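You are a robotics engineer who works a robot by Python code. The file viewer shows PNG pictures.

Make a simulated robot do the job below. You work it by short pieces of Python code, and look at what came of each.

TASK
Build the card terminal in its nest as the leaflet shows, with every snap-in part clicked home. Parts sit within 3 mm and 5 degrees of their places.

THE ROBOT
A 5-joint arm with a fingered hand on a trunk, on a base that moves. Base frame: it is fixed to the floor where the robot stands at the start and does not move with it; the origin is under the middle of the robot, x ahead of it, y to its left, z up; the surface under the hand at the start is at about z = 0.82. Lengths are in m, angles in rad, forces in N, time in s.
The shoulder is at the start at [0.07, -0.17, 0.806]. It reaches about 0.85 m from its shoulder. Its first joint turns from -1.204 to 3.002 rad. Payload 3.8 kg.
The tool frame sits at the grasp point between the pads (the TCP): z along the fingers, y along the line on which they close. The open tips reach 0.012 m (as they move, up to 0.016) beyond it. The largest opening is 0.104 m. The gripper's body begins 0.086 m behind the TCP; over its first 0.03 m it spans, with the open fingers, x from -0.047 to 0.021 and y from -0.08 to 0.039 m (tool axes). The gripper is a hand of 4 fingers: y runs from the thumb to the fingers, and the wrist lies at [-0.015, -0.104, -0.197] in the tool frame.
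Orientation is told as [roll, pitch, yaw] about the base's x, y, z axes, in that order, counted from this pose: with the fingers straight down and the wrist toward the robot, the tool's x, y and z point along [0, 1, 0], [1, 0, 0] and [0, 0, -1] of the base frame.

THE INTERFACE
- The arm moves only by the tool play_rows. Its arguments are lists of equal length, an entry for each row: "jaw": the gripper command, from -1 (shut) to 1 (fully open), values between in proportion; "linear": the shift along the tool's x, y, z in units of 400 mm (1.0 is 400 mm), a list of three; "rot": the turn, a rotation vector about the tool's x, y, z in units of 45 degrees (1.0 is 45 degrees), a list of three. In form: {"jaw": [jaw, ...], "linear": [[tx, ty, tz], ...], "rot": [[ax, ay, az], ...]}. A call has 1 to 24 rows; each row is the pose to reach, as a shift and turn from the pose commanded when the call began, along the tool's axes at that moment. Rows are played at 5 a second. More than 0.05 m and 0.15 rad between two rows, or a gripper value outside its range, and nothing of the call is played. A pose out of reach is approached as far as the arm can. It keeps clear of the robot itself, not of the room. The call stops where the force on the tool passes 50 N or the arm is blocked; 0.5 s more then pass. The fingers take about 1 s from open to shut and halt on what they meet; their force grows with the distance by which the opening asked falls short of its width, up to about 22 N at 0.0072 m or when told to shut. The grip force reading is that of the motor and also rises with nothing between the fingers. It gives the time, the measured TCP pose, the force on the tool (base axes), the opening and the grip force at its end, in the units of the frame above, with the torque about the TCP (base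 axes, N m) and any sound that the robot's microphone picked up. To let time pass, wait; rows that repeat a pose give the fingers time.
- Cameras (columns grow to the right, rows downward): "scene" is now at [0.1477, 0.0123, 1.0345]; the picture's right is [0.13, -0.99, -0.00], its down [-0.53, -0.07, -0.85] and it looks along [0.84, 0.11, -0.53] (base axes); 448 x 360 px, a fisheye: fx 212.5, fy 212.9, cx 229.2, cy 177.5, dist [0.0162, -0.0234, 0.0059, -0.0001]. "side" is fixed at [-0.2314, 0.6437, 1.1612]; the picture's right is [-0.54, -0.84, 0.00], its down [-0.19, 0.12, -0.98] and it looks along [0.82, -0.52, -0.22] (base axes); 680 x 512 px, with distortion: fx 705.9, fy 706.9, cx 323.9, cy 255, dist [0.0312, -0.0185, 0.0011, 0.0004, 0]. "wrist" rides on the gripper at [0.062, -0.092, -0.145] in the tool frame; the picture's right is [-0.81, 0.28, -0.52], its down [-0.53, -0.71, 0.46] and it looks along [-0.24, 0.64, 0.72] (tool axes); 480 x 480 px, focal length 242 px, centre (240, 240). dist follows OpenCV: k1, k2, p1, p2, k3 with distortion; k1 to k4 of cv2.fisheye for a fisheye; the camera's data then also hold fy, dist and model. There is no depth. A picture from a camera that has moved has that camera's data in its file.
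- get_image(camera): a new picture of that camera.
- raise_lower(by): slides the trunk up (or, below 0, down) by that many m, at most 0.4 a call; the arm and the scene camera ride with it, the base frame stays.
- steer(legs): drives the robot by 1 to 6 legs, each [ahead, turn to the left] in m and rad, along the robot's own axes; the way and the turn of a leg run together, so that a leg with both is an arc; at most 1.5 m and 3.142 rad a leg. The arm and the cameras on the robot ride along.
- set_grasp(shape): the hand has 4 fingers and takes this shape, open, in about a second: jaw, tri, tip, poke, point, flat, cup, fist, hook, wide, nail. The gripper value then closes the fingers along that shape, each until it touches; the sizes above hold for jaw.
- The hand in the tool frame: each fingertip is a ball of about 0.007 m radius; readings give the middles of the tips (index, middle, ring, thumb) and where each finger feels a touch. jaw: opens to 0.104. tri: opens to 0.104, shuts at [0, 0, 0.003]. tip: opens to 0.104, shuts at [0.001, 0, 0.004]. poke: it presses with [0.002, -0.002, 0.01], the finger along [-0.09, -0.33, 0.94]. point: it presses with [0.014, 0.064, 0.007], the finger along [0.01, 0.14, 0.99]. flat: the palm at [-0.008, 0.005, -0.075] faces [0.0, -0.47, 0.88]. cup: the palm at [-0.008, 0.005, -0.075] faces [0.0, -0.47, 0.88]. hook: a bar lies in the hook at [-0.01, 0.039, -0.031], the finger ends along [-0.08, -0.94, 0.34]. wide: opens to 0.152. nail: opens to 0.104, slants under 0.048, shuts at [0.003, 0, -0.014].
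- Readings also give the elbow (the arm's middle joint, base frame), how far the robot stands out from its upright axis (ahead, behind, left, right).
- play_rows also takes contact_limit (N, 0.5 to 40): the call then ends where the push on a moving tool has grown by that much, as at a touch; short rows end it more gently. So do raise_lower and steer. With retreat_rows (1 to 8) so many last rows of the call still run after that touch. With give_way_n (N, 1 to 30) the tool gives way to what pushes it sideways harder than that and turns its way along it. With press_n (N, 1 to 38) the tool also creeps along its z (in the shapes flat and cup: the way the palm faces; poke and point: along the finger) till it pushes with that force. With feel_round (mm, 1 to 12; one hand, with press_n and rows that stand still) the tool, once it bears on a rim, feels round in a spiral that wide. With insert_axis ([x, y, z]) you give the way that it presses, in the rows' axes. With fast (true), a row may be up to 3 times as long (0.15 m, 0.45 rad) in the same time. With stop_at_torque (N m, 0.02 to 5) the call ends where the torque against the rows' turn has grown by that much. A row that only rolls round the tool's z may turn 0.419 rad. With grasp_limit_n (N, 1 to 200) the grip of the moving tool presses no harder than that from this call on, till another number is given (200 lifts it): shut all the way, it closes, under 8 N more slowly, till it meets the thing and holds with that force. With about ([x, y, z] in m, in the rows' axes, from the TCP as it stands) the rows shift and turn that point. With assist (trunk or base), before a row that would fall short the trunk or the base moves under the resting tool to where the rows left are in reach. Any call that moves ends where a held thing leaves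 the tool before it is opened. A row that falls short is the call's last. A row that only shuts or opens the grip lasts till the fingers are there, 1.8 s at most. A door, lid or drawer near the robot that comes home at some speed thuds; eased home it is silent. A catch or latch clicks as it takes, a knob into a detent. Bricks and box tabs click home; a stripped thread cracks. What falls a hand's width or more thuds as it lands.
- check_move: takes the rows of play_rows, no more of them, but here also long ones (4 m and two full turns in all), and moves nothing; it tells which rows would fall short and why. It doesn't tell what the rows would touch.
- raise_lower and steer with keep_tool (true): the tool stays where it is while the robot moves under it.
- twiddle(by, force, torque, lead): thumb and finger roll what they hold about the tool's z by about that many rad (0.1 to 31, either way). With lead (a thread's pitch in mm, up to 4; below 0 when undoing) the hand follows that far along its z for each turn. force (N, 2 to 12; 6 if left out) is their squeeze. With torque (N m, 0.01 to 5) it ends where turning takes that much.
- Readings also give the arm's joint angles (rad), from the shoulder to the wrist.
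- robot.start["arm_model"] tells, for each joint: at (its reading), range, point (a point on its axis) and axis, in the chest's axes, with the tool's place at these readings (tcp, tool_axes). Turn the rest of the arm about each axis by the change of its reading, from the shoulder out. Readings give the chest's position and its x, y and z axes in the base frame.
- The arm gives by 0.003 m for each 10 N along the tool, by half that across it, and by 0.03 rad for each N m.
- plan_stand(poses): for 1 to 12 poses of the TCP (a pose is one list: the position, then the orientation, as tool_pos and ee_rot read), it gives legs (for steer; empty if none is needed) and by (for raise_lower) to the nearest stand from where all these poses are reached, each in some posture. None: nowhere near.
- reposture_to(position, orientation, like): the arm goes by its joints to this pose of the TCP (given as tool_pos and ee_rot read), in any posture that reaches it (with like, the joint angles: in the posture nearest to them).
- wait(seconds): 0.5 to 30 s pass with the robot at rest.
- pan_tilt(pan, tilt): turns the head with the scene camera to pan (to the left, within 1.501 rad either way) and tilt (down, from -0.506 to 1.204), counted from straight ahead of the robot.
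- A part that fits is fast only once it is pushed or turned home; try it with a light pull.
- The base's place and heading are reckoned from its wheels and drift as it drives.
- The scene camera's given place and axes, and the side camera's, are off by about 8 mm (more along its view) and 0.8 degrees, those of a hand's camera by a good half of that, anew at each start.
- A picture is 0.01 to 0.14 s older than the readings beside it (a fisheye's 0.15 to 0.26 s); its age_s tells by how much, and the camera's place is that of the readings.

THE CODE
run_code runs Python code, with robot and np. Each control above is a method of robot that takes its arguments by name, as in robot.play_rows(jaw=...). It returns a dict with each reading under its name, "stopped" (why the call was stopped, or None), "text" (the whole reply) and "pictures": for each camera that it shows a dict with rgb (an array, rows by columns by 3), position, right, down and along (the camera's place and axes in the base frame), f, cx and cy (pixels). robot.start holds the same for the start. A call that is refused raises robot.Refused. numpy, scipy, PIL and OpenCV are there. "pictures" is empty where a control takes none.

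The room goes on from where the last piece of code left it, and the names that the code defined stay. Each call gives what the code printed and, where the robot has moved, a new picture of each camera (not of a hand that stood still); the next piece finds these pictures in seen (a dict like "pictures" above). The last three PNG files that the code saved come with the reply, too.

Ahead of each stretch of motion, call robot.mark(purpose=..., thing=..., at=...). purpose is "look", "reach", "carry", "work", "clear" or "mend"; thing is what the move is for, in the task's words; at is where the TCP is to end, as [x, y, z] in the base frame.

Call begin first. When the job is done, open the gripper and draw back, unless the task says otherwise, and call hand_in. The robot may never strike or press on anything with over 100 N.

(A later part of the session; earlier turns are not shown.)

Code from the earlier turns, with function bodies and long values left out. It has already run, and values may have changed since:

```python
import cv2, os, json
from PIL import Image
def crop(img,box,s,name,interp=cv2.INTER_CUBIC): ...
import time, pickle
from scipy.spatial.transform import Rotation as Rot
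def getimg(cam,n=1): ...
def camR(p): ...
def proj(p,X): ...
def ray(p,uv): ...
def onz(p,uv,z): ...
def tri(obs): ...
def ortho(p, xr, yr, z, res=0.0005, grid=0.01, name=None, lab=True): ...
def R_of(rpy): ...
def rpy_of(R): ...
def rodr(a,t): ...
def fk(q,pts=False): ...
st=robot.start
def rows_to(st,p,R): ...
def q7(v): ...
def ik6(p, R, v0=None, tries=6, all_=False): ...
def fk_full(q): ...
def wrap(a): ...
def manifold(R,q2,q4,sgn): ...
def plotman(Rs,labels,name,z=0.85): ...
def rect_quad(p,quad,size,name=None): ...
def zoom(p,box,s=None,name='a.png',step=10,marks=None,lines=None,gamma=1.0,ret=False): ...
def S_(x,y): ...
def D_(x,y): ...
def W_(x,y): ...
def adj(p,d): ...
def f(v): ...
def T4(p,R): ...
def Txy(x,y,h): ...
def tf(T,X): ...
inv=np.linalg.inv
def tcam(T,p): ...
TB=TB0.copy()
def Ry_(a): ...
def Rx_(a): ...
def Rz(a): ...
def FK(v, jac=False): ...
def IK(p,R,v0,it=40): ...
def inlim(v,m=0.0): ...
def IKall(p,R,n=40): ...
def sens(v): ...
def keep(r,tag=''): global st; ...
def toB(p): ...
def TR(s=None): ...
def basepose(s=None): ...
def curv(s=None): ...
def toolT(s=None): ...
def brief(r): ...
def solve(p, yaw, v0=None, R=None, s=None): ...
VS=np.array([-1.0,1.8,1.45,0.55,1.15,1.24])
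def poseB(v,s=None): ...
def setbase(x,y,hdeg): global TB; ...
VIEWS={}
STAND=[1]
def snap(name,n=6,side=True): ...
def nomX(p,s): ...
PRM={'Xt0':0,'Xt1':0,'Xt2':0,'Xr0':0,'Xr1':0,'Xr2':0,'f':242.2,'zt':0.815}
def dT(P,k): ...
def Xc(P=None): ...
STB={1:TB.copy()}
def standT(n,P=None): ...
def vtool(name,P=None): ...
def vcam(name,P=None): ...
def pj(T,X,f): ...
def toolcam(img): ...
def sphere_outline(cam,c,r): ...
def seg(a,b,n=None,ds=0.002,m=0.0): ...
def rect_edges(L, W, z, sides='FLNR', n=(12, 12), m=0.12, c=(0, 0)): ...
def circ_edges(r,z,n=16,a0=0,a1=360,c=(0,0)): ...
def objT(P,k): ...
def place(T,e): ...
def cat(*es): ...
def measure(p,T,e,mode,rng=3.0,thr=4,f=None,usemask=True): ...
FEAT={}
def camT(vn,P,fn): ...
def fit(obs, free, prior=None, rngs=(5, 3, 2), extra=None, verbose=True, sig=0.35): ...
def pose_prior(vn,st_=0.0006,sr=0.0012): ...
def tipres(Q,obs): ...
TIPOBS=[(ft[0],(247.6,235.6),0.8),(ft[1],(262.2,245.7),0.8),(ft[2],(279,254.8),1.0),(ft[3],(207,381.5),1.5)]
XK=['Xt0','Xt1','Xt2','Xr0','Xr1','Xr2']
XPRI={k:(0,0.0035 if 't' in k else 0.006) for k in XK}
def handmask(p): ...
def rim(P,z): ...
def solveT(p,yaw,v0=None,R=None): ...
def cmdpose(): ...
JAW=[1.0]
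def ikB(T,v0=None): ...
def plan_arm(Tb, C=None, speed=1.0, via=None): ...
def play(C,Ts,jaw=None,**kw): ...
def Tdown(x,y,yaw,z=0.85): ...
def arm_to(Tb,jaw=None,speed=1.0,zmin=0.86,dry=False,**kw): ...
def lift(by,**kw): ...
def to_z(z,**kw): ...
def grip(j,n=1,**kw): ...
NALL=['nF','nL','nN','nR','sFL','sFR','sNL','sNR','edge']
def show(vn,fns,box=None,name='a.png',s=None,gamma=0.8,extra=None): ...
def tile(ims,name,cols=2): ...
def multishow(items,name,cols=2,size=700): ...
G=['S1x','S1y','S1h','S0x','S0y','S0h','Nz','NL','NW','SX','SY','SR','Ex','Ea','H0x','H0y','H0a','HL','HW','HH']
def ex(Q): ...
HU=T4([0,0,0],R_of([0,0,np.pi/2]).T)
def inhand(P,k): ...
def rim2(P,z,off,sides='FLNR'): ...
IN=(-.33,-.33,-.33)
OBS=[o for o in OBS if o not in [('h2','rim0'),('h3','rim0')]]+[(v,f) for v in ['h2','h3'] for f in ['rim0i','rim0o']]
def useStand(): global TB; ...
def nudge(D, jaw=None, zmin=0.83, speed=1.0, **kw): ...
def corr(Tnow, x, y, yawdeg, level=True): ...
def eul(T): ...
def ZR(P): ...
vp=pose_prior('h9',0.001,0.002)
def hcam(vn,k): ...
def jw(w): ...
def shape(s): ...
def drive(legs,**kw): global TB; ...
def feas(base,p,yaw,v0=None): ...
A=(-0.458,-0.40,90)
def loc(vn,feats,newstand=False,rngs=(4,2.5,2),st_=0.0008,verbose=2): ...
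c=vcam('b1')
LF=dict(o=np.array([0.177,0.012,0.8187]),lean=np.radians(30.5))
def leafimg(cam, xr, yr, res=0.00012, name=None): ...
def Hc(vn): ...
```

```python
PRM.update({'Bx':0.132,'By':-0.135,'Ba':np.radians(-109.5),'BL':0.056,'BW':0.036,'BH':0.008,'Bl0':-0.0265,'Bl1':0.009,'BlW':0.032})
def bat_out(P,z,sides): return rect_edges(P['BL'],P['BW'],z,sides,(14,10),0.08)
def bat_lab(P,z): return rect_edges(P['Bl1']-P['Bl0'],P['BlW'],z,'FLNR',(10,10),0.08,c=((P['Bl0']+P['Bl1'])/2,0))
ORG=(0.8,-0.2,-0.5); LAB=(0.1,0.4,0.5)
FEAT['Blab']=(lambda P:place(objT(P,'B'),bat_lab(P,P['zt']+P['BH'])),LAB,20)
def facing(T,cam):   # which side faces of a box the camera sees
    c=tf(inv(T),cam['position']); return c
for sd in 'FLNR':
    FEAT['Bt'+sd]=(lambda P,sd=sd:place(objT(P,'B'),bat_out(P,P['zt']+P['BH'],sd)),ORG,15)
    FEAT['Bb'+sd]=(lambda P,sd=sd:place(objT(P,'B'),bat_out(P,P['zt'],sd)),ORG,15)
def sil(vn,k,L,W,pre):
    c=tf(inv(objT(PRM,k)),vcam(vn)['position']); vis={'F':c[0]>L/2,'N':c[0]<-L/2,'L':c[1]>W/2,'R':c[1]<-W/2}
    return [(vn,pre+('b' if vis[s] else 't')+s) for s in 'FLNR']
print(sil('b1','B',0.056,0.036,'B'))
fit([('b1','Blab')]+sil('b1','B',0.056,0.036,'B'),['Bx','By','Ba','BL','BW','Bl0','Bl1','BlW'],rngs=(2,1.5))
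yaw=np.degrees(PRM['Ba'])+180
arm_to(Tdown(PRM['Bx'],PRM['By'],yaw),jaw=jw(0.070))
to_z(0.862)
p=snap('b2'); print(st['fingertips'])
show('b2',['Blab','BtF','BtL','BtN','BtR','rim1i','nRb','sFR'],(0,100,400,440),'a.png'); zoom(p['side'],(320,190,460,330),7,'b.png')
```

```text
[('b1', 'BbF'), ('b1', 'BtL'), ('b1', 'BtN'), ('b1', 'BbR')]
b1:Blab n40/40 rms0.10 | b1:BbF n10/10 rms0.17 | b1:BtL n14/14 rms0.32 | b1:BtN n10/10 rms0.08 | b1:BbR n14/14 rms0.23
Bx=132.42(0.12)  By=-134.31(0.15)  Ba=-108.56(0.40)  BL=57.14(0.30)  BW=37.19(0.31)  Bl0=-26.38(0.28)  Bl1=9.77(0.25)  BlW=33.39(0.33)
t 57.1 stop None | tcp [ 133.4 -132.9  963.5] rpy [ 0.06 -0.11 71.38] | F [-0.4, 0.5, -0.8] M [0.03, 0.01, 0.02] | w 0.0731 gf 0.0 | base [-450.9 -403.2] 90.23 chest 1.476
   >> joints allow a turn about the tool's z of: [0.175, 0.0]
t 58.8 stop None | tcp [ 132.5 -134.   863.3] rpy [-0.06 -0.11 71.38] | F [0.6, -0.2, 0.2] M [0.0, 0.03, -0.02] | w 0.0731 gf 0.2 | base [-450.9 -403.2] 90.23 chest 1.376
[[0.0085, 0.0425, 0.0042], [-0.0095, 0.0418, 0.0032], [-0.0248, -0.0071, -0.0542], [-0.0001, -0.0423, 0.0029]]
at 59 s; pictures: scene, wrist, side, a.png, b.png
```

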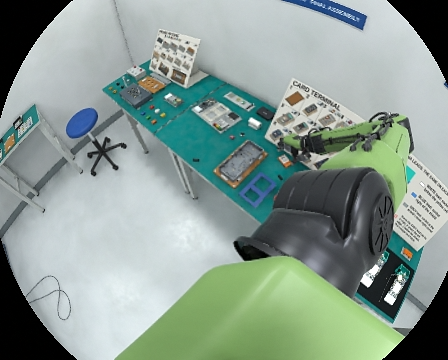

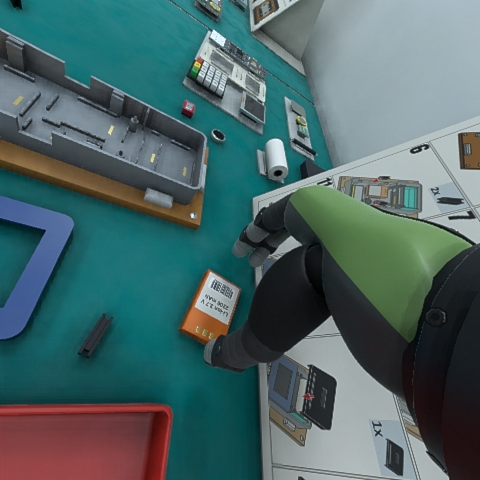

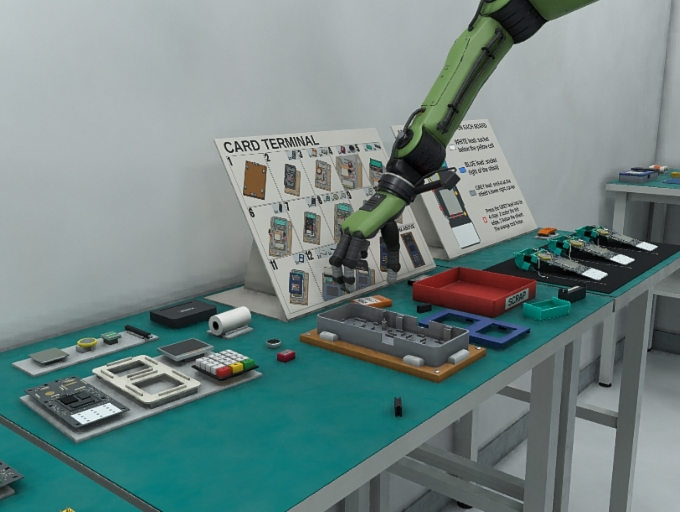

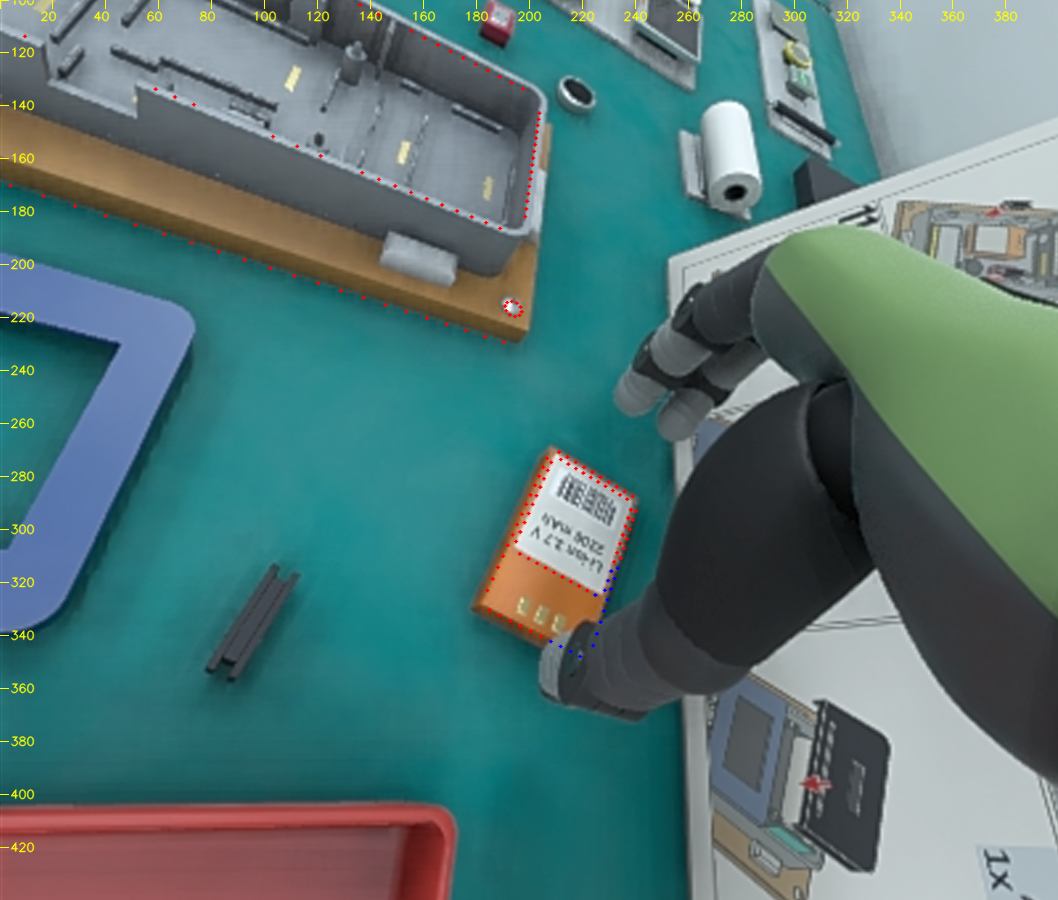

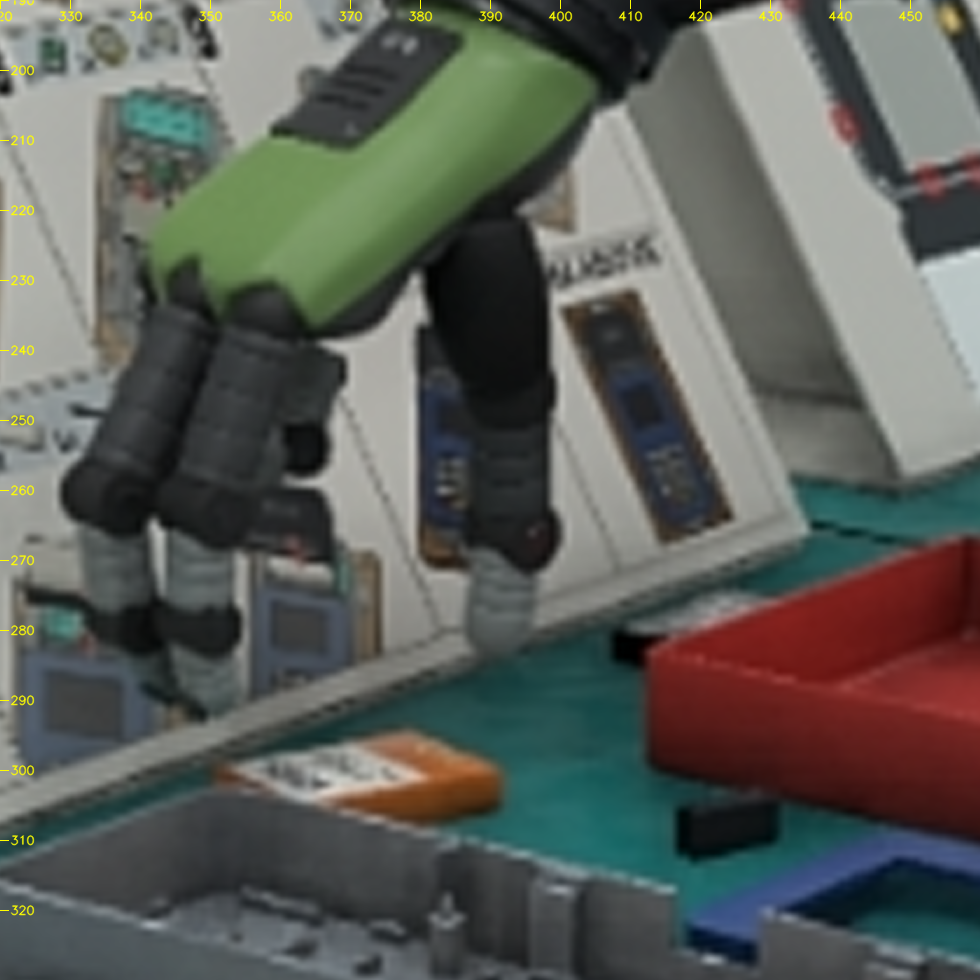

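```python
vp={**pose_prior('b2',0.0008,0.0015),**pose_prior('w0',0.002,0.0015)}
O=[('b2',f) for f in ['rim1i','nRb','nRt','nFr','sFR']]+[(v,'Blab') for v in ['b1','b2','w0']]+sil('b1','B',0.056,0.036,'B')+sil('b2','B',0.056,0.036,'B')+[('w0',f) for f in ['nR','nFr','sFR']]
fit(O,['Bx','By','Ba','BL','BW','Bl0','Bl1','BlW','BH']+list(vp),vp,rngs=(2.5,1.5),verbose=2)
print(eul(vtool('b2')))
r=lift(-0.038,contact_limit=2.5)
p=snap('b3'); print(st['fingertips'])
vp=pose_prior('b3',0.001,0.0015)
fit([('b3',f) for f in ['rim1i','nRb','nRt','nFr','sFR','Blab']]+sil('b3','B',0.056,0.036,'B'),list(vp),vp,rngs=(3,2),verbose=2); print(eul(vtool('b3')))
show('b3',['Blab','BtF','BtL','BtN','BtR'],(160,200,320,400),'a.png')
```

```text
b2:rim1i n53/78 rms0.17 | b2:nRb n20/30 rms0.08 | b2:nRt n20/30 rms0.24 | b2:nFr n8/8 rms0.54 | b2:sFR n9/10 rms0.41 | b1:Blab n40/40 rms0.14 | b2:Blab n37/40 rms0.28 | w0:Blab n40/40 rms0.09 | b1:BbF n10/10 rms0.27 | b1:BtL n14/14 rms0.38 | b1:BtN n10/10 rms0.07 | b1:BbR n14/14 rms0.21 | b2:BbF n7/10 rms0.30 | b2:BtL n6/14 rms0.16 | b2:BtN n10/10 rms0.09 | b2:BbR n14/14 rms0.16 | w0:nR n23/30 rms0.09 | w0:nFr n8/8 rms0.05 | w0:sFR n10/10 rms0.27
Bx=132.00(0.19)  By=-134.61(0.15)  Ba=-108.55(0.26)  BL=56.70(0.39)  BW=36.45(0.33)  Bl0=-26.25(0.21)  Bl1=9.61(0.17)  BlW=33.14(0.20)  BH=9.53(0.62)  b2.t0=0.55(0.17)  b2.t1=-0.08(0.18)  b2.t2=-1.16(0.29)  b2.r0=-0.07(0.07)  b2.r1=-0.01(0.07)  b2.r2=-0.05(0.06)  w0.t0=0.27(0.53)  w0.t1=-0.02(0.36)  w0.t2=-1.87(1.34)  w0.r0=-0.00(0.08)  w0.r1=0.00(0.08)  w0.r2=0.02(0.06)
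[ 133.07 -134.03  862.14] mm [179.95   0.09 161.33] deg
t 61.4 stop the force on the tool changed by as much as was asked; the commanded pose is now the measured one | tcp [ 133.2 -132.8  832. ] rpy [-0.06 -0.23 71.49] | F [-0.3, 0.0, 1.6] M [0.05, 0.0, 0.0] | w 0.0725 gf 0.2 | base [-450.9 -403.2] 90.23 chest 1.3454
   >> touch: [-, [-0.011, 0.0409, 0.0119], -, -]
   >> stopped: the force on the tool changed by as much as was asked; the commanded pose is now the measured one
[[0.0085, 0.0425, 0.0042], [-0.0098, 0.0412, 0.0046], [-0.0248, -0.0071, -0.0542], [-0.0001, -0.0423, 0.0029]]
b3:rim1i n51/78 rms0.17 | b3:nRb n20/30 rms0.09 | b3:nRt n20/30 rms0.40 | b3:nFr n8/8 rms0.70 | b3:sFR n10/10 rms0.42 | b3:Blab n28/40 rms0.26 | b3:BbF n3/10 rms0.13 | b3:BtL n0/14 rms0.00 | b3:BtN n10/10 rms0.10 | b3:BbR n14/14 rms0.11
b3.t0=-0.14(0.14)  b3.t1=-0.58(0.18)  b3.t2=-0.66(0.26)  b3.r0=-0.06(0.07)  b3.r1=0.05(0.07)  b3.r2=-0.11(0.06)
[ 133.03 -133.38  831.34] mm [179.84   0.03 161.39] deg
at 61 s; pictures: scene, wrist, side, a.png
```

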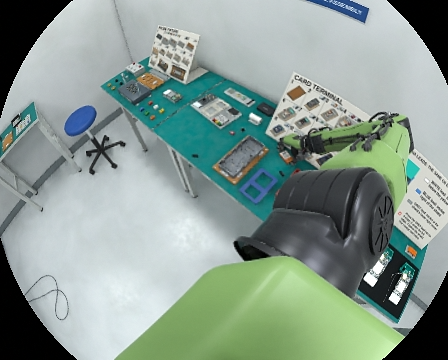

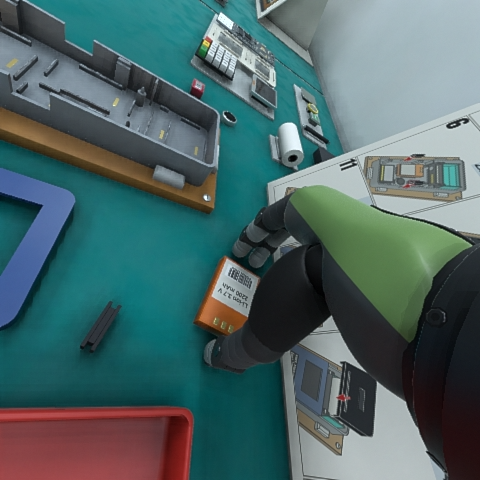

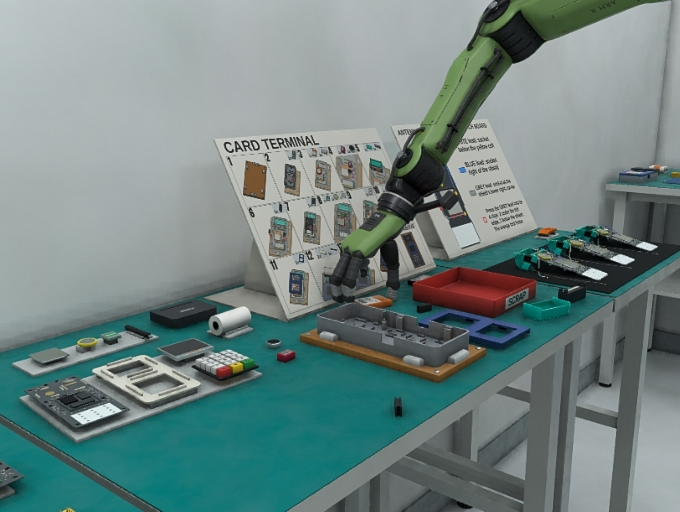

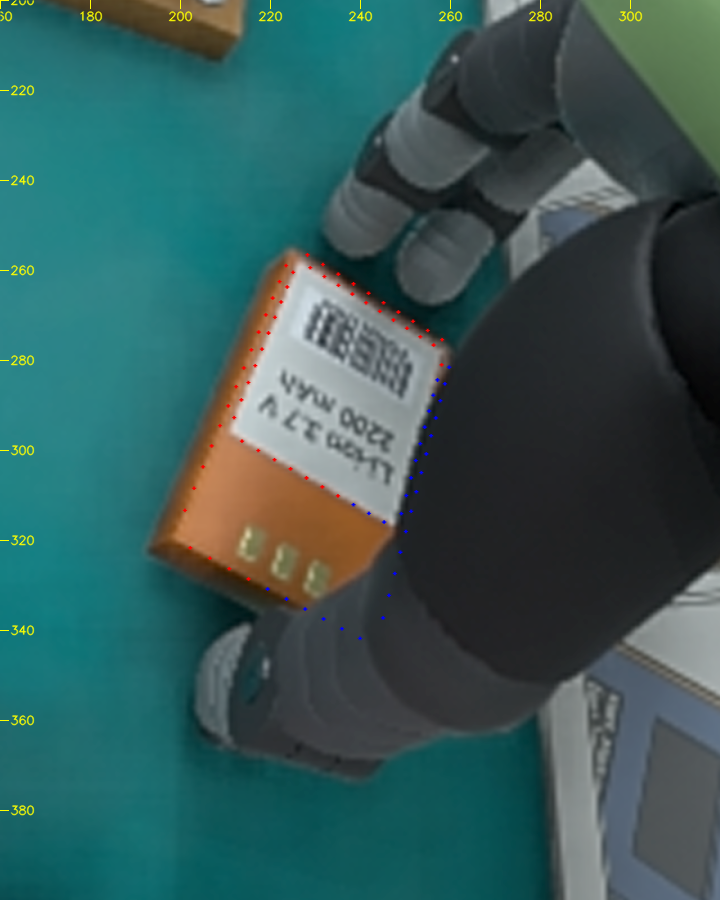

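```python
lift(0.001)
grip(-1,grasp_limit_n=12)
p=snap('b4')
robot.mark(purpose='carry',thing='battery',at=toB([-0.005,0.013,0.845]).tolist())
lift(0.03)
p=snap('b5'); print(st['fingertips'])
T=inv(HU)@inv(vtool('b3'))@objT(PRM,'B')@T4([0,0,PRM['zt']+PRM['BH']],np.eye(3)); print(eul(T))
def setG(T):
    e=Rot.from_matrix(T[:3,:3]).as_euler('xyz'); PRM.update({'Gx':T[0,3],'Gy':T[1,3],'Gz':T[2,3],'Ga':e[2],'Gp':e[1],'Gr':e[0]})
setG(T); PRM['Gz']-=0.001
GK=['Gx','Gy','Gz','Ga','Gp','Gr']
FEAT['GBlab']=(lambda P:place(inhand(P,'G'),bat_lab(P,0)),LAB,20,'tool')
FEAT['GBb']=(lambda P:place(inhand(P,'G'),bat_out(P,-P['BH'],'RF')),ORG,15,'tool')
FEAT['GBt']=(lambda P:place(inhand(P,'G'),bat_out(P,0,'RF')),(0.6,0.4,0.2),10,'tool')
gp={'Gz':(PRM['Gz'],0.0007),'Gp':(0,0.03),'Gr':(0,0.03)}
for v in ['b4','b5']: fit([(v,f) for f in ['GBlab','GBb','GBt']],GK,gp,rngs=(3,2,1.5))
multishow([(v,['GBlab','GBb','GBt'],(170,220,310,370)) for v in ['b4','b5']],'a.png')
```

```text
t 62.2 stop None | tcp [ 133.1 -133.3  832. ] rpy [ 0.06 -0.11 71.38] | F [0.2, -0.1, -1.1] M [-0.01, 0.03, -0.01] | w 0.0668 gf 0.0 | base [-450.9 -403.2] 90.23 chest 1.3454
t 63.8 stop None | tcp [ 133.4 -133.2  832.4] rpy [-0.06  0.11 71.49] | F [0.3, -0.8, 0.4] M [-0.03, -0.01, 0.04] | w 0.0502 gf 12.2 | base [-450.9 -403.2] 90.23 chest 1.3454
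   >> mean force: [0.01, 0.17, 0.12]
   >> touch: [[0.0087, 0.0261, 0.0033], [-0.0094, 0.0265, 0.0029], -, [-0.0003, -0.0299, 0.0034]]
   >> joints allow a turn about the tool's z of: [0.175, 0.0]
   tips [[0.0096, 0.0307, 0.0047], [-0.0091, 0.0307, 0.0033], [-0.0252, -0.0066, -0.0603], [0.0006, -0.0345, 0.0032]]
t 64.8 stop None | tcp [ 132.6 -133.4  862.6] rpy [ 0.06 -0.11 71.44] | F [-0.1, 0.1, -0.9] M [0.01, -0.05, 0.01] | w 0.0498 gf 11.8 | base [-450.9 -403.2] 90.23 chest 1.3765
   >> touch: [[0.0087, 0.0257, 0.004], [-0.0089, 0.026, 0.003], -, [0.0004, -0.0308, 0.0031]]
[[0.0096, 0.0307, 0.0047], [-0.0091, 0.0307, 0.0033], [-0.025, -0.0044, -0.0655], [0.0006, -0.0345, 0.0032]]
[-0.59 -1.5  -3.19] mm [ -0.03  -0.16 -89.94] deg
b4:GBlab n16/40 rms0.23 | b4:GBb n18/24 rms0.18 | b4:GBt n14/24 rms0.23
Gx=-1.17(0.20)  Gy=0.25(0.37)  Gz=-3.91(0.65)  Ga=-90.06(0.48)  Gp=-0.12(1.22)  Gr=0.61(0.82)
b5:GBlab n17/40 rms0.27 | b5:GBb n18/24 rms0.22 | b5:GBt n7/24 rms0.13
Gx=-1.31(0.21)  Gy=-0.73(0.40)  Gz=-3.91(0.66)  Ga=-90.19(0.48)  Gp=-0.32(1.27)  Gr=-0.63(0.87)
at 65 s; pictures: scene, wrist, side, a.png
```

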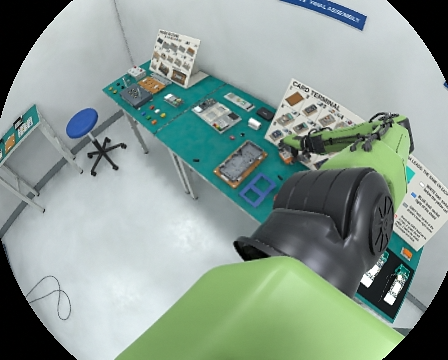

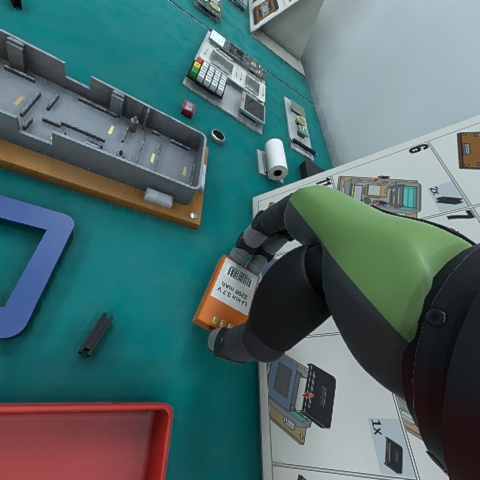

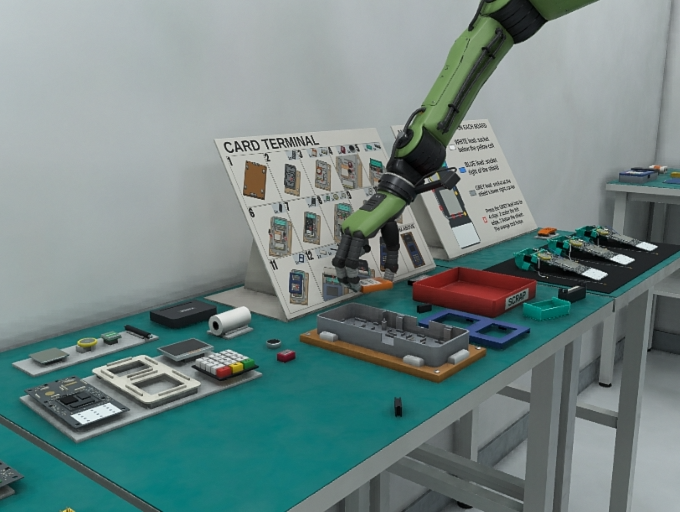

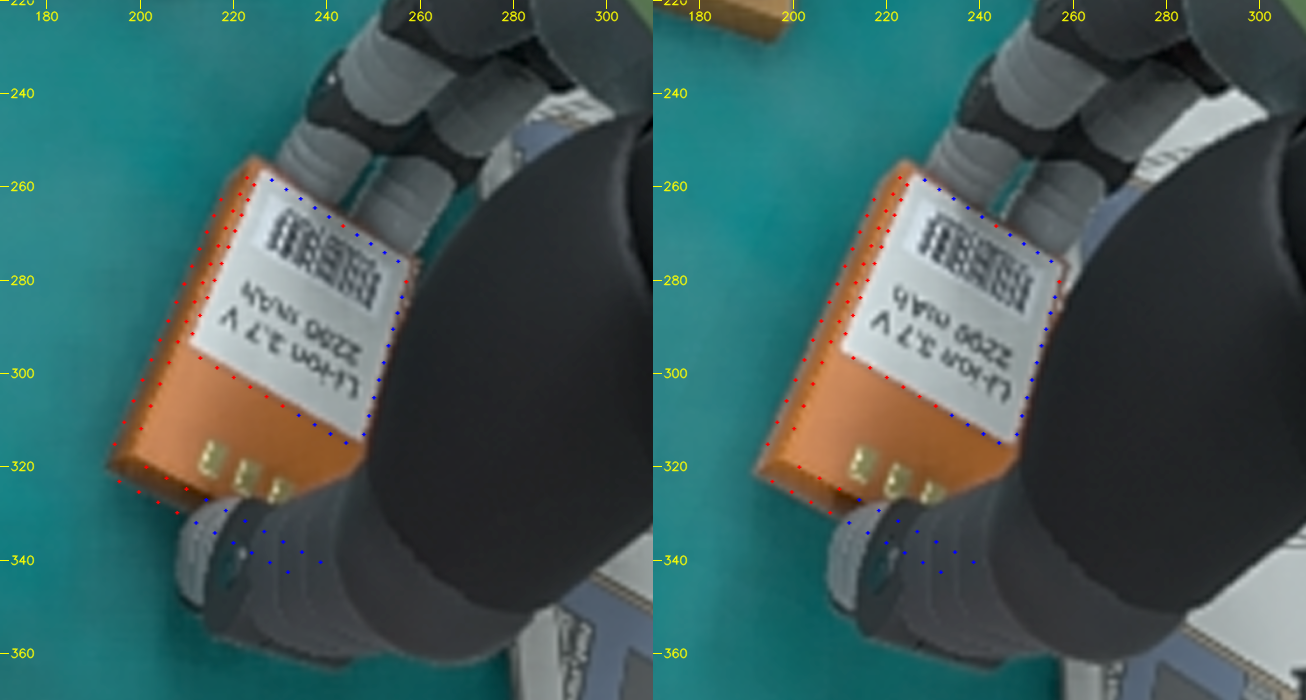

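```python
SPH=[((0,0,0),0.012),((0,0.055,-0.01),0.012),((0,-0.055,-0.01),0.012),((0.008,0.058,-0.045),0.012),((-0.03,0.058,-0.045),0.012),((0.005,0.02,-0.095),0.02),((-0.03,0.02,-0.095),0.02),((-0.013,-0.03,-0.12),0.04),((-0.015,-0.06,-0.145),0.042),((-0.015,-0.104,-0.197),0.055),((0.066,-0.097,-0.155),0.027)]
def clearance(Tb,v=None):
    pts=[(tf(Tb,c),r) for c,r in SPH]
    if v is not None:
        _,_,(S,E,W)=FK(v); A=TB@TR()
        pts+=[(tf(A,W+(E-W)*t),0.055) for t in np.linspace(0,1,6)]
    best=(9,'')
    for c,r in pts:
        e=np.array([np.sin(LF['lean']),0,np.cos(LF['lean'])]); d=c-LF['o']
        q=LF['o']+e*np.clip(d@e,0,0.303)+np.array([0,np.clip(d[1],-0.425,0),0])
        best=min(best,(np.linalg.norm(c-q)-r,'leaflet'),(0.385-c[0]-r,'wall'))
    return best
def arm_to(Tb,jaw=None,speed=1.0,zmin=0.86,dry=False,cmin=0.015,**kw):
    C,Ts,vt,need=plan_arm(Tb,speed=speed); zs=[T[2,3] for T in Ts]; cl=min(clearance(TB@T,ikB(T,vt)) for T in Ts)
    if dry or len(Ts)>2: print('rows',len(Ts),'z min %.4f end %.4f'%(min(zs),zs[-1]),'v',vt.round(2),'clear %.3f %s'%cl)
    if dry:
        print([((TB@T)[:3,3]*1000).round().astype(int).tolist() for T in Ts[::2]]); return C,Ts
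    assert min(zs)>zmin,('too low',min(zs)); assert cl[0]>cmin,cl
    r=play(C,Ts,jaw,**kw); brief(r); return r
def tool_for(x,y,a,k='G',level=False,z=0.85):
    # tool pose that puts the held part at (x,y,yaw a); tool kept upright unless level
    G_=inhand(PRM,k) if level else HU@T4([PRM[k+'x'],PRM[k+'y'],PRM[k+'z']],Rz(PRM[k+'a']))
    return T4([x,y,z],Rz(np.radians(a)))@inv(G_)
def H1(x,y): return tf(objT(PRM,'H1'),[x,y,0])[:2]
H1a=lambda: np.degrees(PRM['H1a'])
PK={'bat':(-0.0048,0.013),'card':(-0.0627,0),'red':(0.0064,-0.023),'spk':(-0.0266,-0.022),'head':(0.0493,0),'well':(0.076,0)}
Tt=tool_for(*H1(*PK['bat']),H1a()); print(eul(Tt)); arm_to(Tt,dry=True);
```

```text
[ -5.28  14.04 853.91] mm [-180.      0.    -90.13] deg
rows 18 z min 0.8700 end 1.0522 v [-1.05  2.15  1.25  1.12  0.76  1.38] clear 0.038 leaflet
[[132, -126, 870], [130, -106, 889], [124, -82, 912], [111, -57, 938], [92, -34, 964], [69, -15, 990], [44, -2, 1013], [21, 7, 1032], [2, 13, 1047]]
at 65 s; pictures: scene, wrist, side
```

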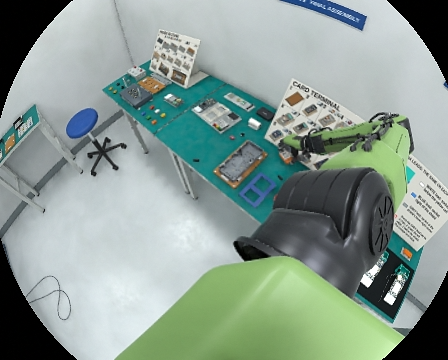

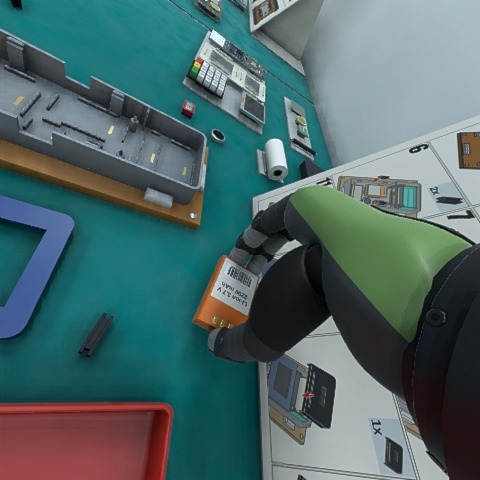

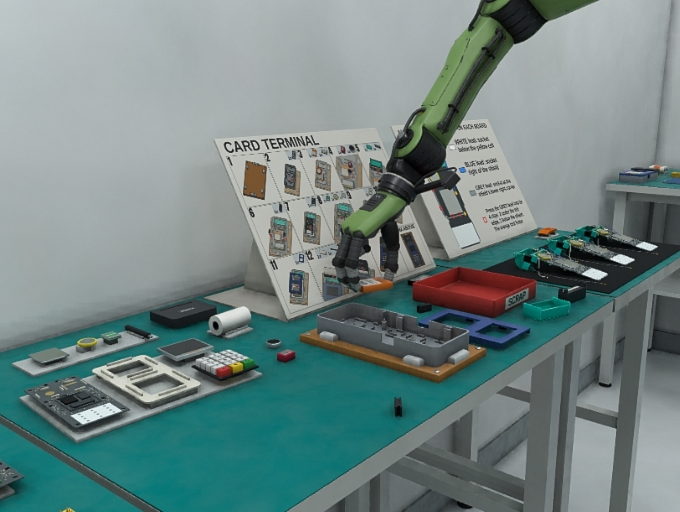

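```python
arm_to(Tt,speed=0.8)
p=snap('b6')
to_z(0.873)
p=snap('b7'); print(st['fingertips'])
multishow([(v,['rim1i','nL','nR','sNL','sNR','sFL','sFR'],(80,130,400,480)) for v in ['b6','b7']],'a.png',size=800); zoom(p['side'],(280,220,500,400),6,'b.png')
```

```text
rows 23 z min 0.8683 end 1.0522 v [-1.05  2.15  1.25  1.12  0.76  1.38] clear 0.037 leaflet
t 69.8 stop None | tcp [  -4.3   14.6 1051.4] rpy [ -0.06   0.17 179.68] | F [0.2, 0.0, -0.7] M [-0.01, 0.0, -0.02] | w 0.049 gf 11.8 | base [-450.9 -403.2] 90.23 chest 1.3773
   >> touch: [[0.0093, 0.0259, 0.004], [-0.0085, 0.026, 0.0043], -, [0.0003, -0.0302, 0.0025]]
   >> joints allow a turn about the tool's z of: [0.0, -0.175]
t 72.4 stop None | tcp [ -3.9  14.  873.4] rpy [  0.     0.06 179.56] | F [0.1, 0.1, -1.6] M [0.0, 0.02, 0.0] | w 0.049 gf 11.7 | base [-450.9 -403.2] 90.23 chest 1.1971
   >> touch: [[0.008, 0.0261, 0.0042], [-0.0093, 0.0259, 0.0038], -, [-0.001, -0.0297, 0.0024]]
[[0.0096, 0.0307, 0.0047], [-0.0087, 0.0314, 0.004], [-0.0242, -0.004, -0.0659], [0.0006, -0.0345, 0.0032]]
at 72 s; pictures: scene, wrist, side, a.png, b.png
```

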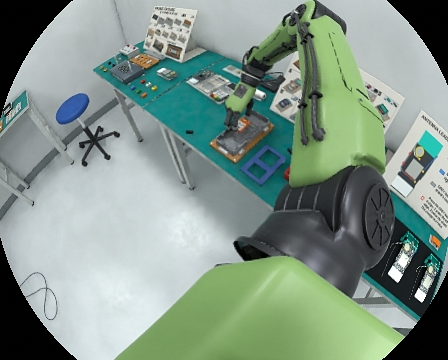

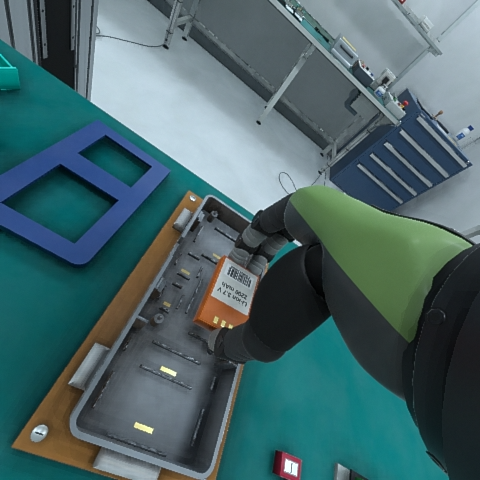

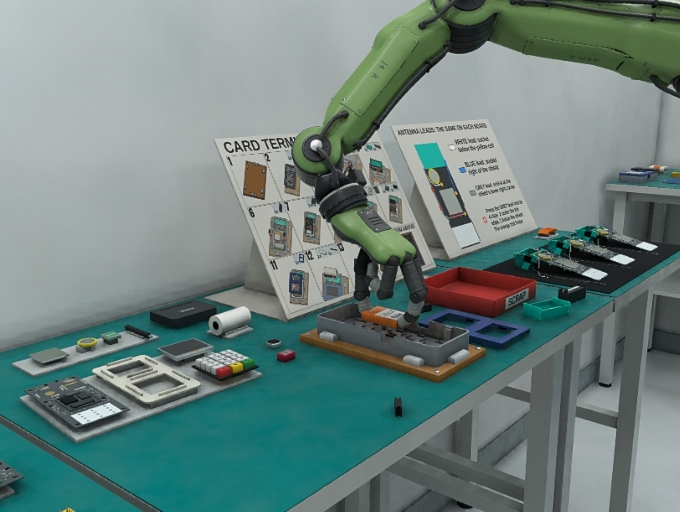

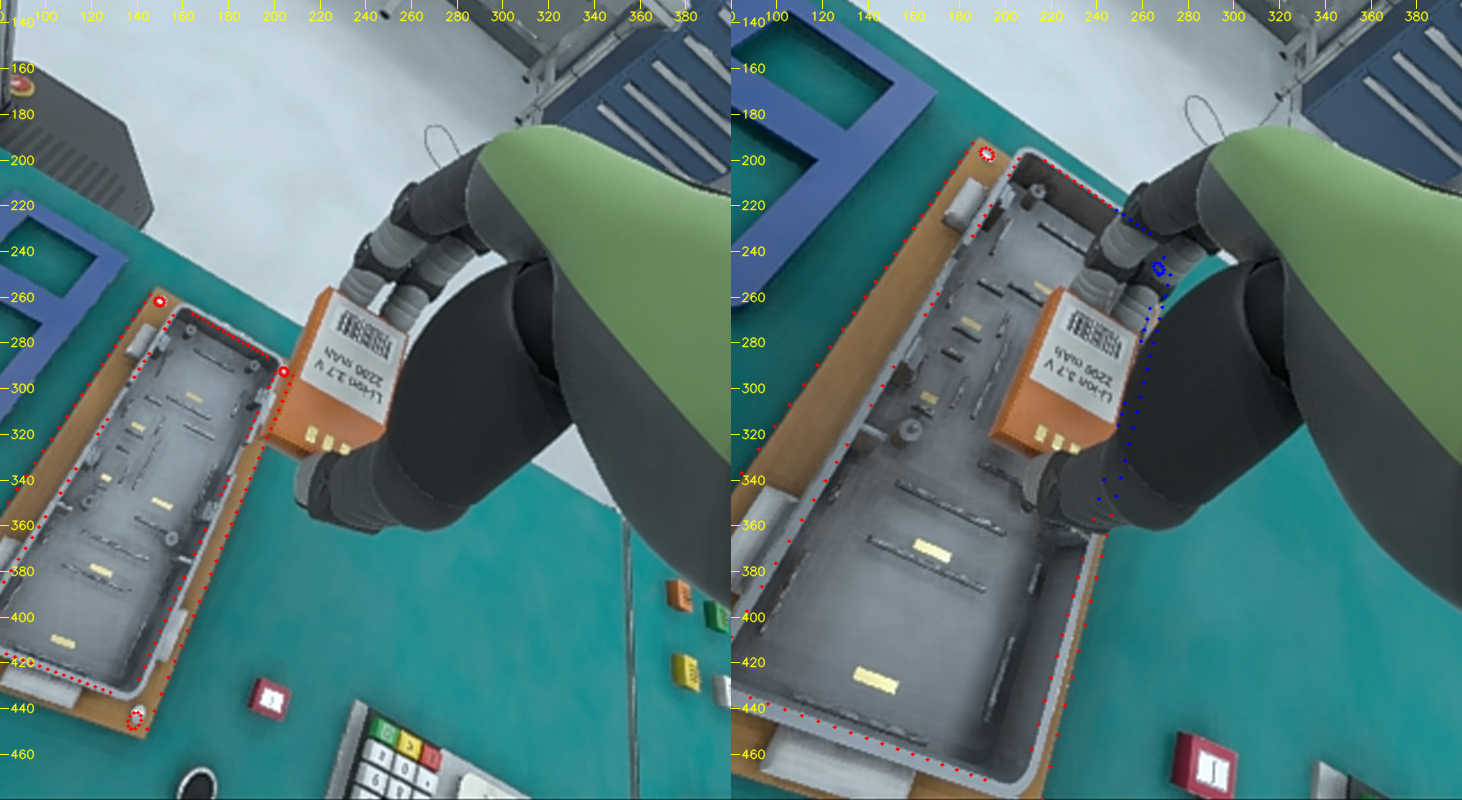

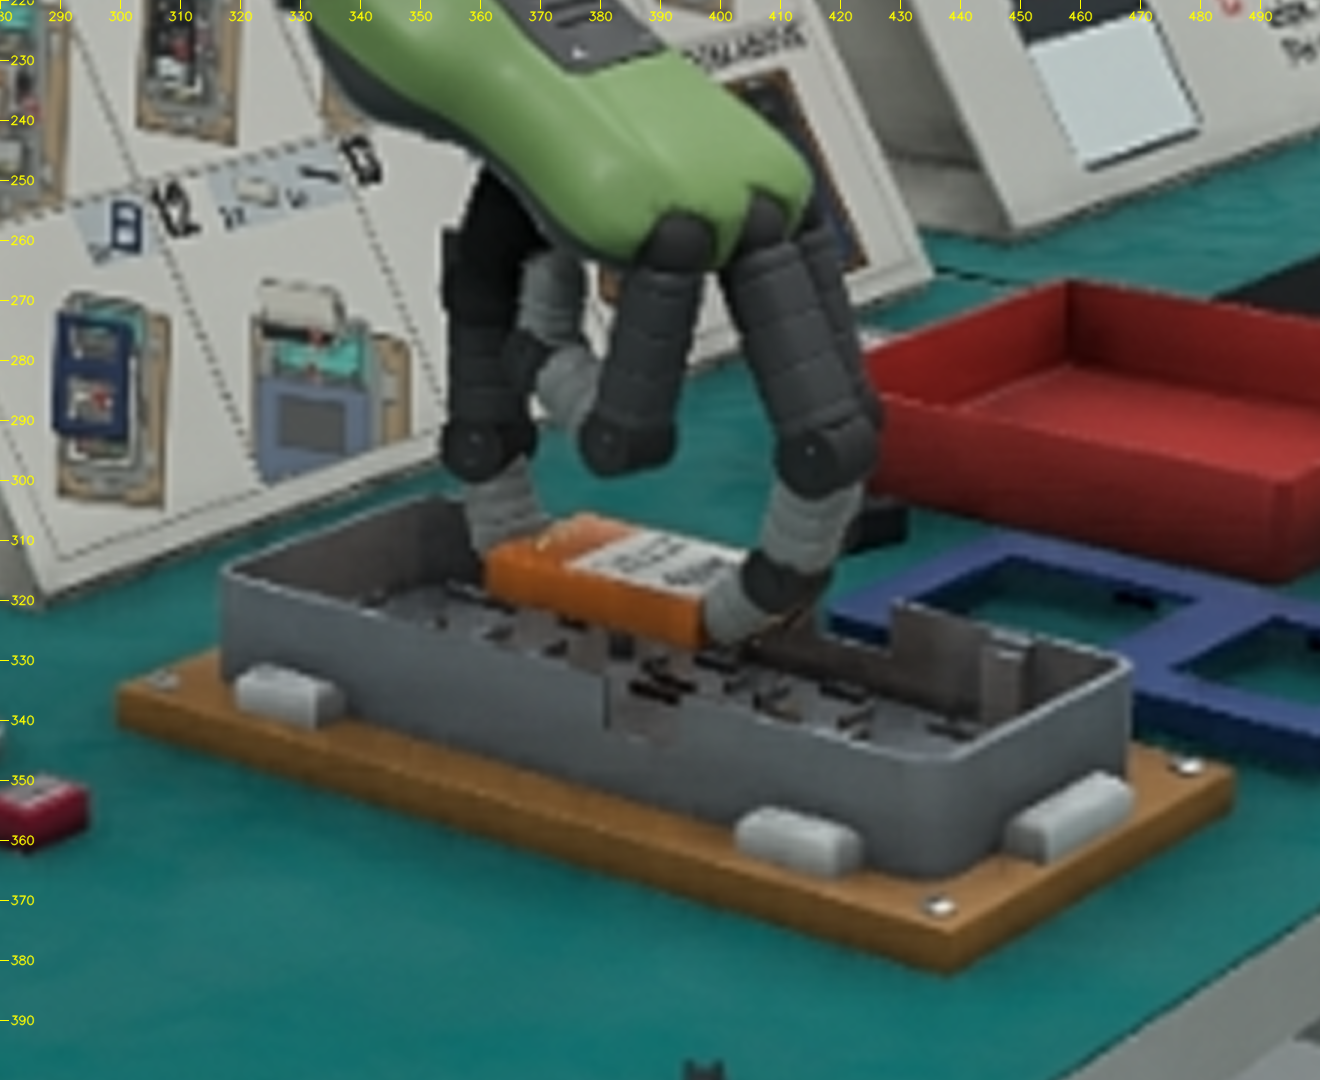

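```python
PAD={'pC':(-0.0525,0,0.012),'pB':(0.012,0.013,0.012),'pR':(0.012,-0.023,0.006),'pS':(-0.0208,-0.022,0.008),'pH':(0.053,0,0.012),'pW':(0.086,0,0.012)}
PRM.update({'Fz':0.0025,'pT':0.0032})
GOLD=(0.6,0.5,-0.1)
for k,(x,y,w) in PAD.items():
    PRM.update({k+'x':x,k+'y':y,k+'w':w})
    FEAT[k]=(lambda P,k=k:place(objT(P,'H1'),rect_edges(P['pT'],P[k+'w'],P['Nz']+P['Fz'],'FLNR',(1,4),0.25,c=(P[k+'x'],P[k+'y']))),GOLD,15)
    FEAT[k+'0']=(lambda P,k=k:place(objT(P,'H0'),rect_edges(P['pT'],P[k+'w'],P['zt']+P['Fz'],'FLNR',(1,4),0.25,c=(P[k+'x'],P[k+'y']))),GOLD,15)
def seg(a,b,n=None,ds=0.002,m=0.0):
    a=np.array(a,float); b=np.array(b,float); t=(np.linspace(m,1-m,n) if n>1 else np.array([0.5]))[:,None]; d=(b-a)/np.linalg.norm(b-a)
    return a+(b-a)*t,np.tile(d,(n,1))
loc('b6',['rim1','nR','sNR','sFL','nFl','edge'],rngs=(5,3,2),st_=0.0015)
loc('b7',['rim1i','nR','sNR','sFR','nFr','edge'],rngs=(5,3,2),st_=0.0015)
OB2=list(OBS)+[('h7',f) for f in ['nRb','nNr','nFr','sNR','edge']]+[('h9',f) for f in ['nRb','nNr','nNl','nFr','sNR','edge','rim1i','pB','pS']]
OB2+=[('b1',f) for f in ['rim1i','nRb','nRt','nFr','sFR','edge','pB','pH','pW','pC']]+[(v,f) for v in('b2','b3') for f in ['rim1i','nRb','nRt','sFR','pB','pH','pW']]
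OB2+=[('b6',f) for f in ['rim1','nR','sNR','sFL','nFl','nNr','edge','pB','pH','pW','pC','pS','pR']]+[('b7',f) for f in ['rim1i','nR','sNR','sFR','nFr','nNr','edge','pH','pW','pS','pR']]
OB2+=[('h2',f+'0') for f in ['pB','pC','pS','pR']]+[('h3',f+'0') for f in ['pB','pC','pS','pW']]
OB2+=[(v,'Blab') for v in ['b1','b2','b3','w0']]+[o for v in ['b1','b2','b3'] for o in sil(v,'B',0.056,0.036,'B')]
vs=sorted({v for v,f in OB2}); pri=dict(XPRI)
for v in vs: pri.update(pose_prior(v,0.0007,0.0012))
def ex(Q): return np.r_[tipres(Q,TIPOBS),(vtool('b3',Q)[2,3]-0.0119-Q['zt'])/0.0004]
G2=G+['Hwi','zt','S2x','S2y','S2h','H1x','H1y','H1a','Fz','pT']+[k+c for k in PAD for c in 'xyw']+['Bx','By','Ba','BL','BW','Bl0','Bl1','BlW','BH']
t=time.time(); M=fit(OB2,G2+list(pri),pri,rngs=(2,1.5),extra=ex,verbose=False); print(time.time()-t)
def prm(keys): print('  '.join('%s=%.2f'%(k,np.degrees(PRM[k]) if (k[-1] in 'ahpr' or k[-2:] in('r0','r1','r2')) else PRM[k]*1000) for k in keys))
prm(G2+XK); print(ex(PRM))
for v in vs: print(v,(np.array([PRM[v+'.t%d'%i] for i in range(3)])*1000).round(2),np.degrees([PRM[v+'.r%d'%i] for i in range(3)]).round(2))
useStand()
tile([ortho(Hc(vn),(-0.102,0.102),(-0.046,0.046),PRM['Fz'],0.00016,0.01) for vn in ['b6','b7','b2']],'a.png',3)
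```

```text
b6:rim1 n83/86 rms0.30 | b6:nR n30/30 rms0.14 | b6:sNR n10/10 rms0.25 | b6:sFL n10/10 rms0.80 | b6:nFl n8/8 rms0.78 | b6:edge n25/60 rms0.55
b6.t0=1.76(0.30)  b6.t1=-1.06(0.27)  b6.t2=-0.22(0.36)  b6.r0=-0.01(0.07)  b6.r1=-0.01(0.08)  b6.r2=-0.11(0.05)
b7:rim1i n59/78 rms0.13 | b7:nR n30/30 rms0.12 | b7:sNR n10/10 rms0.89 | b7:sFR n8/10 rms1.06 | b7:nFr n0/8 rms0.00 | b7:edge n20/60 rms0.17
b7.t0=0.39(0.07)  b7.t1=-0.67(0.07)  b7.t2=0.51(0.17)  b7.r0=-0.07(0.07)  b7.r1=0.01(0.06)  b7.r2=-0.05(0.04)
51.41197156906128
S1x=0.57  S1y=-5.71  S1h=0.07  S0x=-0.65  S0y=2.10  S0h=-0.22  Nz=829.47  NL=222.14  NW=118.41  SX=103.12  SY=51.21  SR=3.28  Ex=-149.51  Ea=0.04  H0x=-10.91  H0y=194.57  H0a=92.58  HL=193.59  HW=81.57  HH=25.90  Hwi=1.37  zt=819.45  S2x=0.64  S2y=0.92  S2h=0.20  H1x=0.45  H1y=-0.02  H1a=-0.31  Fz=3.05  pT=2.76  pCx=-52.83  pCy=0.04  pCw=12.04  pBx=11.72  pBy=12.97  pBw=12.43  pRx=11.89  pRy=-23.01  pRw=5.83  pSx=-21.07  pSy=-22.07  pSw=8.22  pHx=53.18  pHy=-0.02  pHw=12.31  pWx=86.17  pWy=-0.07  pWw=12.32  Bx=132.18  By=-134.82  Ba=-108.65  BL=56.61  BW=36.31  Bl0=-26.34  Bl1=9.61  BlW=33.15  BH=10.00  Xt0=1.99  Xt1=2.78  Xt2=-5.20  Xr0=-0.29  Xr1=-0.01  Xr2=-0.05
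[ 0.2535  1.2154 -0.1208 -0.4166 -0.1436 -0.9513 -0.2555 -0.6245  0.255 ]
b1 [-0.07  0.35 -0.82] [ 0.02 -0.03  0.06]
b2 [ 0.48  0.17 -1.  ] [-0.02 -0.02 -0.02]
b3 [-0.2  -0.34 -0.54] [ 0.    0.03 -0.07]
b6 [ 0.42 -0.32  0.16] [-0.01  0.   -0.02]
b7 [-0.62  0.13  0.82] [-0.05  0.01  0.04]
h1 [-0.26  0.1   1.04] [ 0.01  0.04 -0.  ]
h2 [0.25 0.94 0.3 ] [ 0.05 -0.04 -0.01]
h3 [ 0.77  0.28 -0.22] [-0.01 -0.03  0.  ]
h4 [-0.32  0.15  0.3 ] [-0.02  0.01 -0.02]
h5 [-0.2  -1.05  0.44] [-0.04  0.01  0.  ]
h6 [ 0.14  0.17 -0.57] [-0.   -0.01 -0.01]
h7 [ 0.06 -0.28 -0.38] [-0.02 -0.02  0.02]
h9 [-0.45 -0.31  1.02] [-0.02 -0.02  0.03]
w0 [-0.38 -0.12 -0.17] [-0.01  0.02  0.02]
w1 [ 0.38  0.12 -0.37] [ 0.   -0.05 -0.02]
at 72 s; pictures: a.png
```

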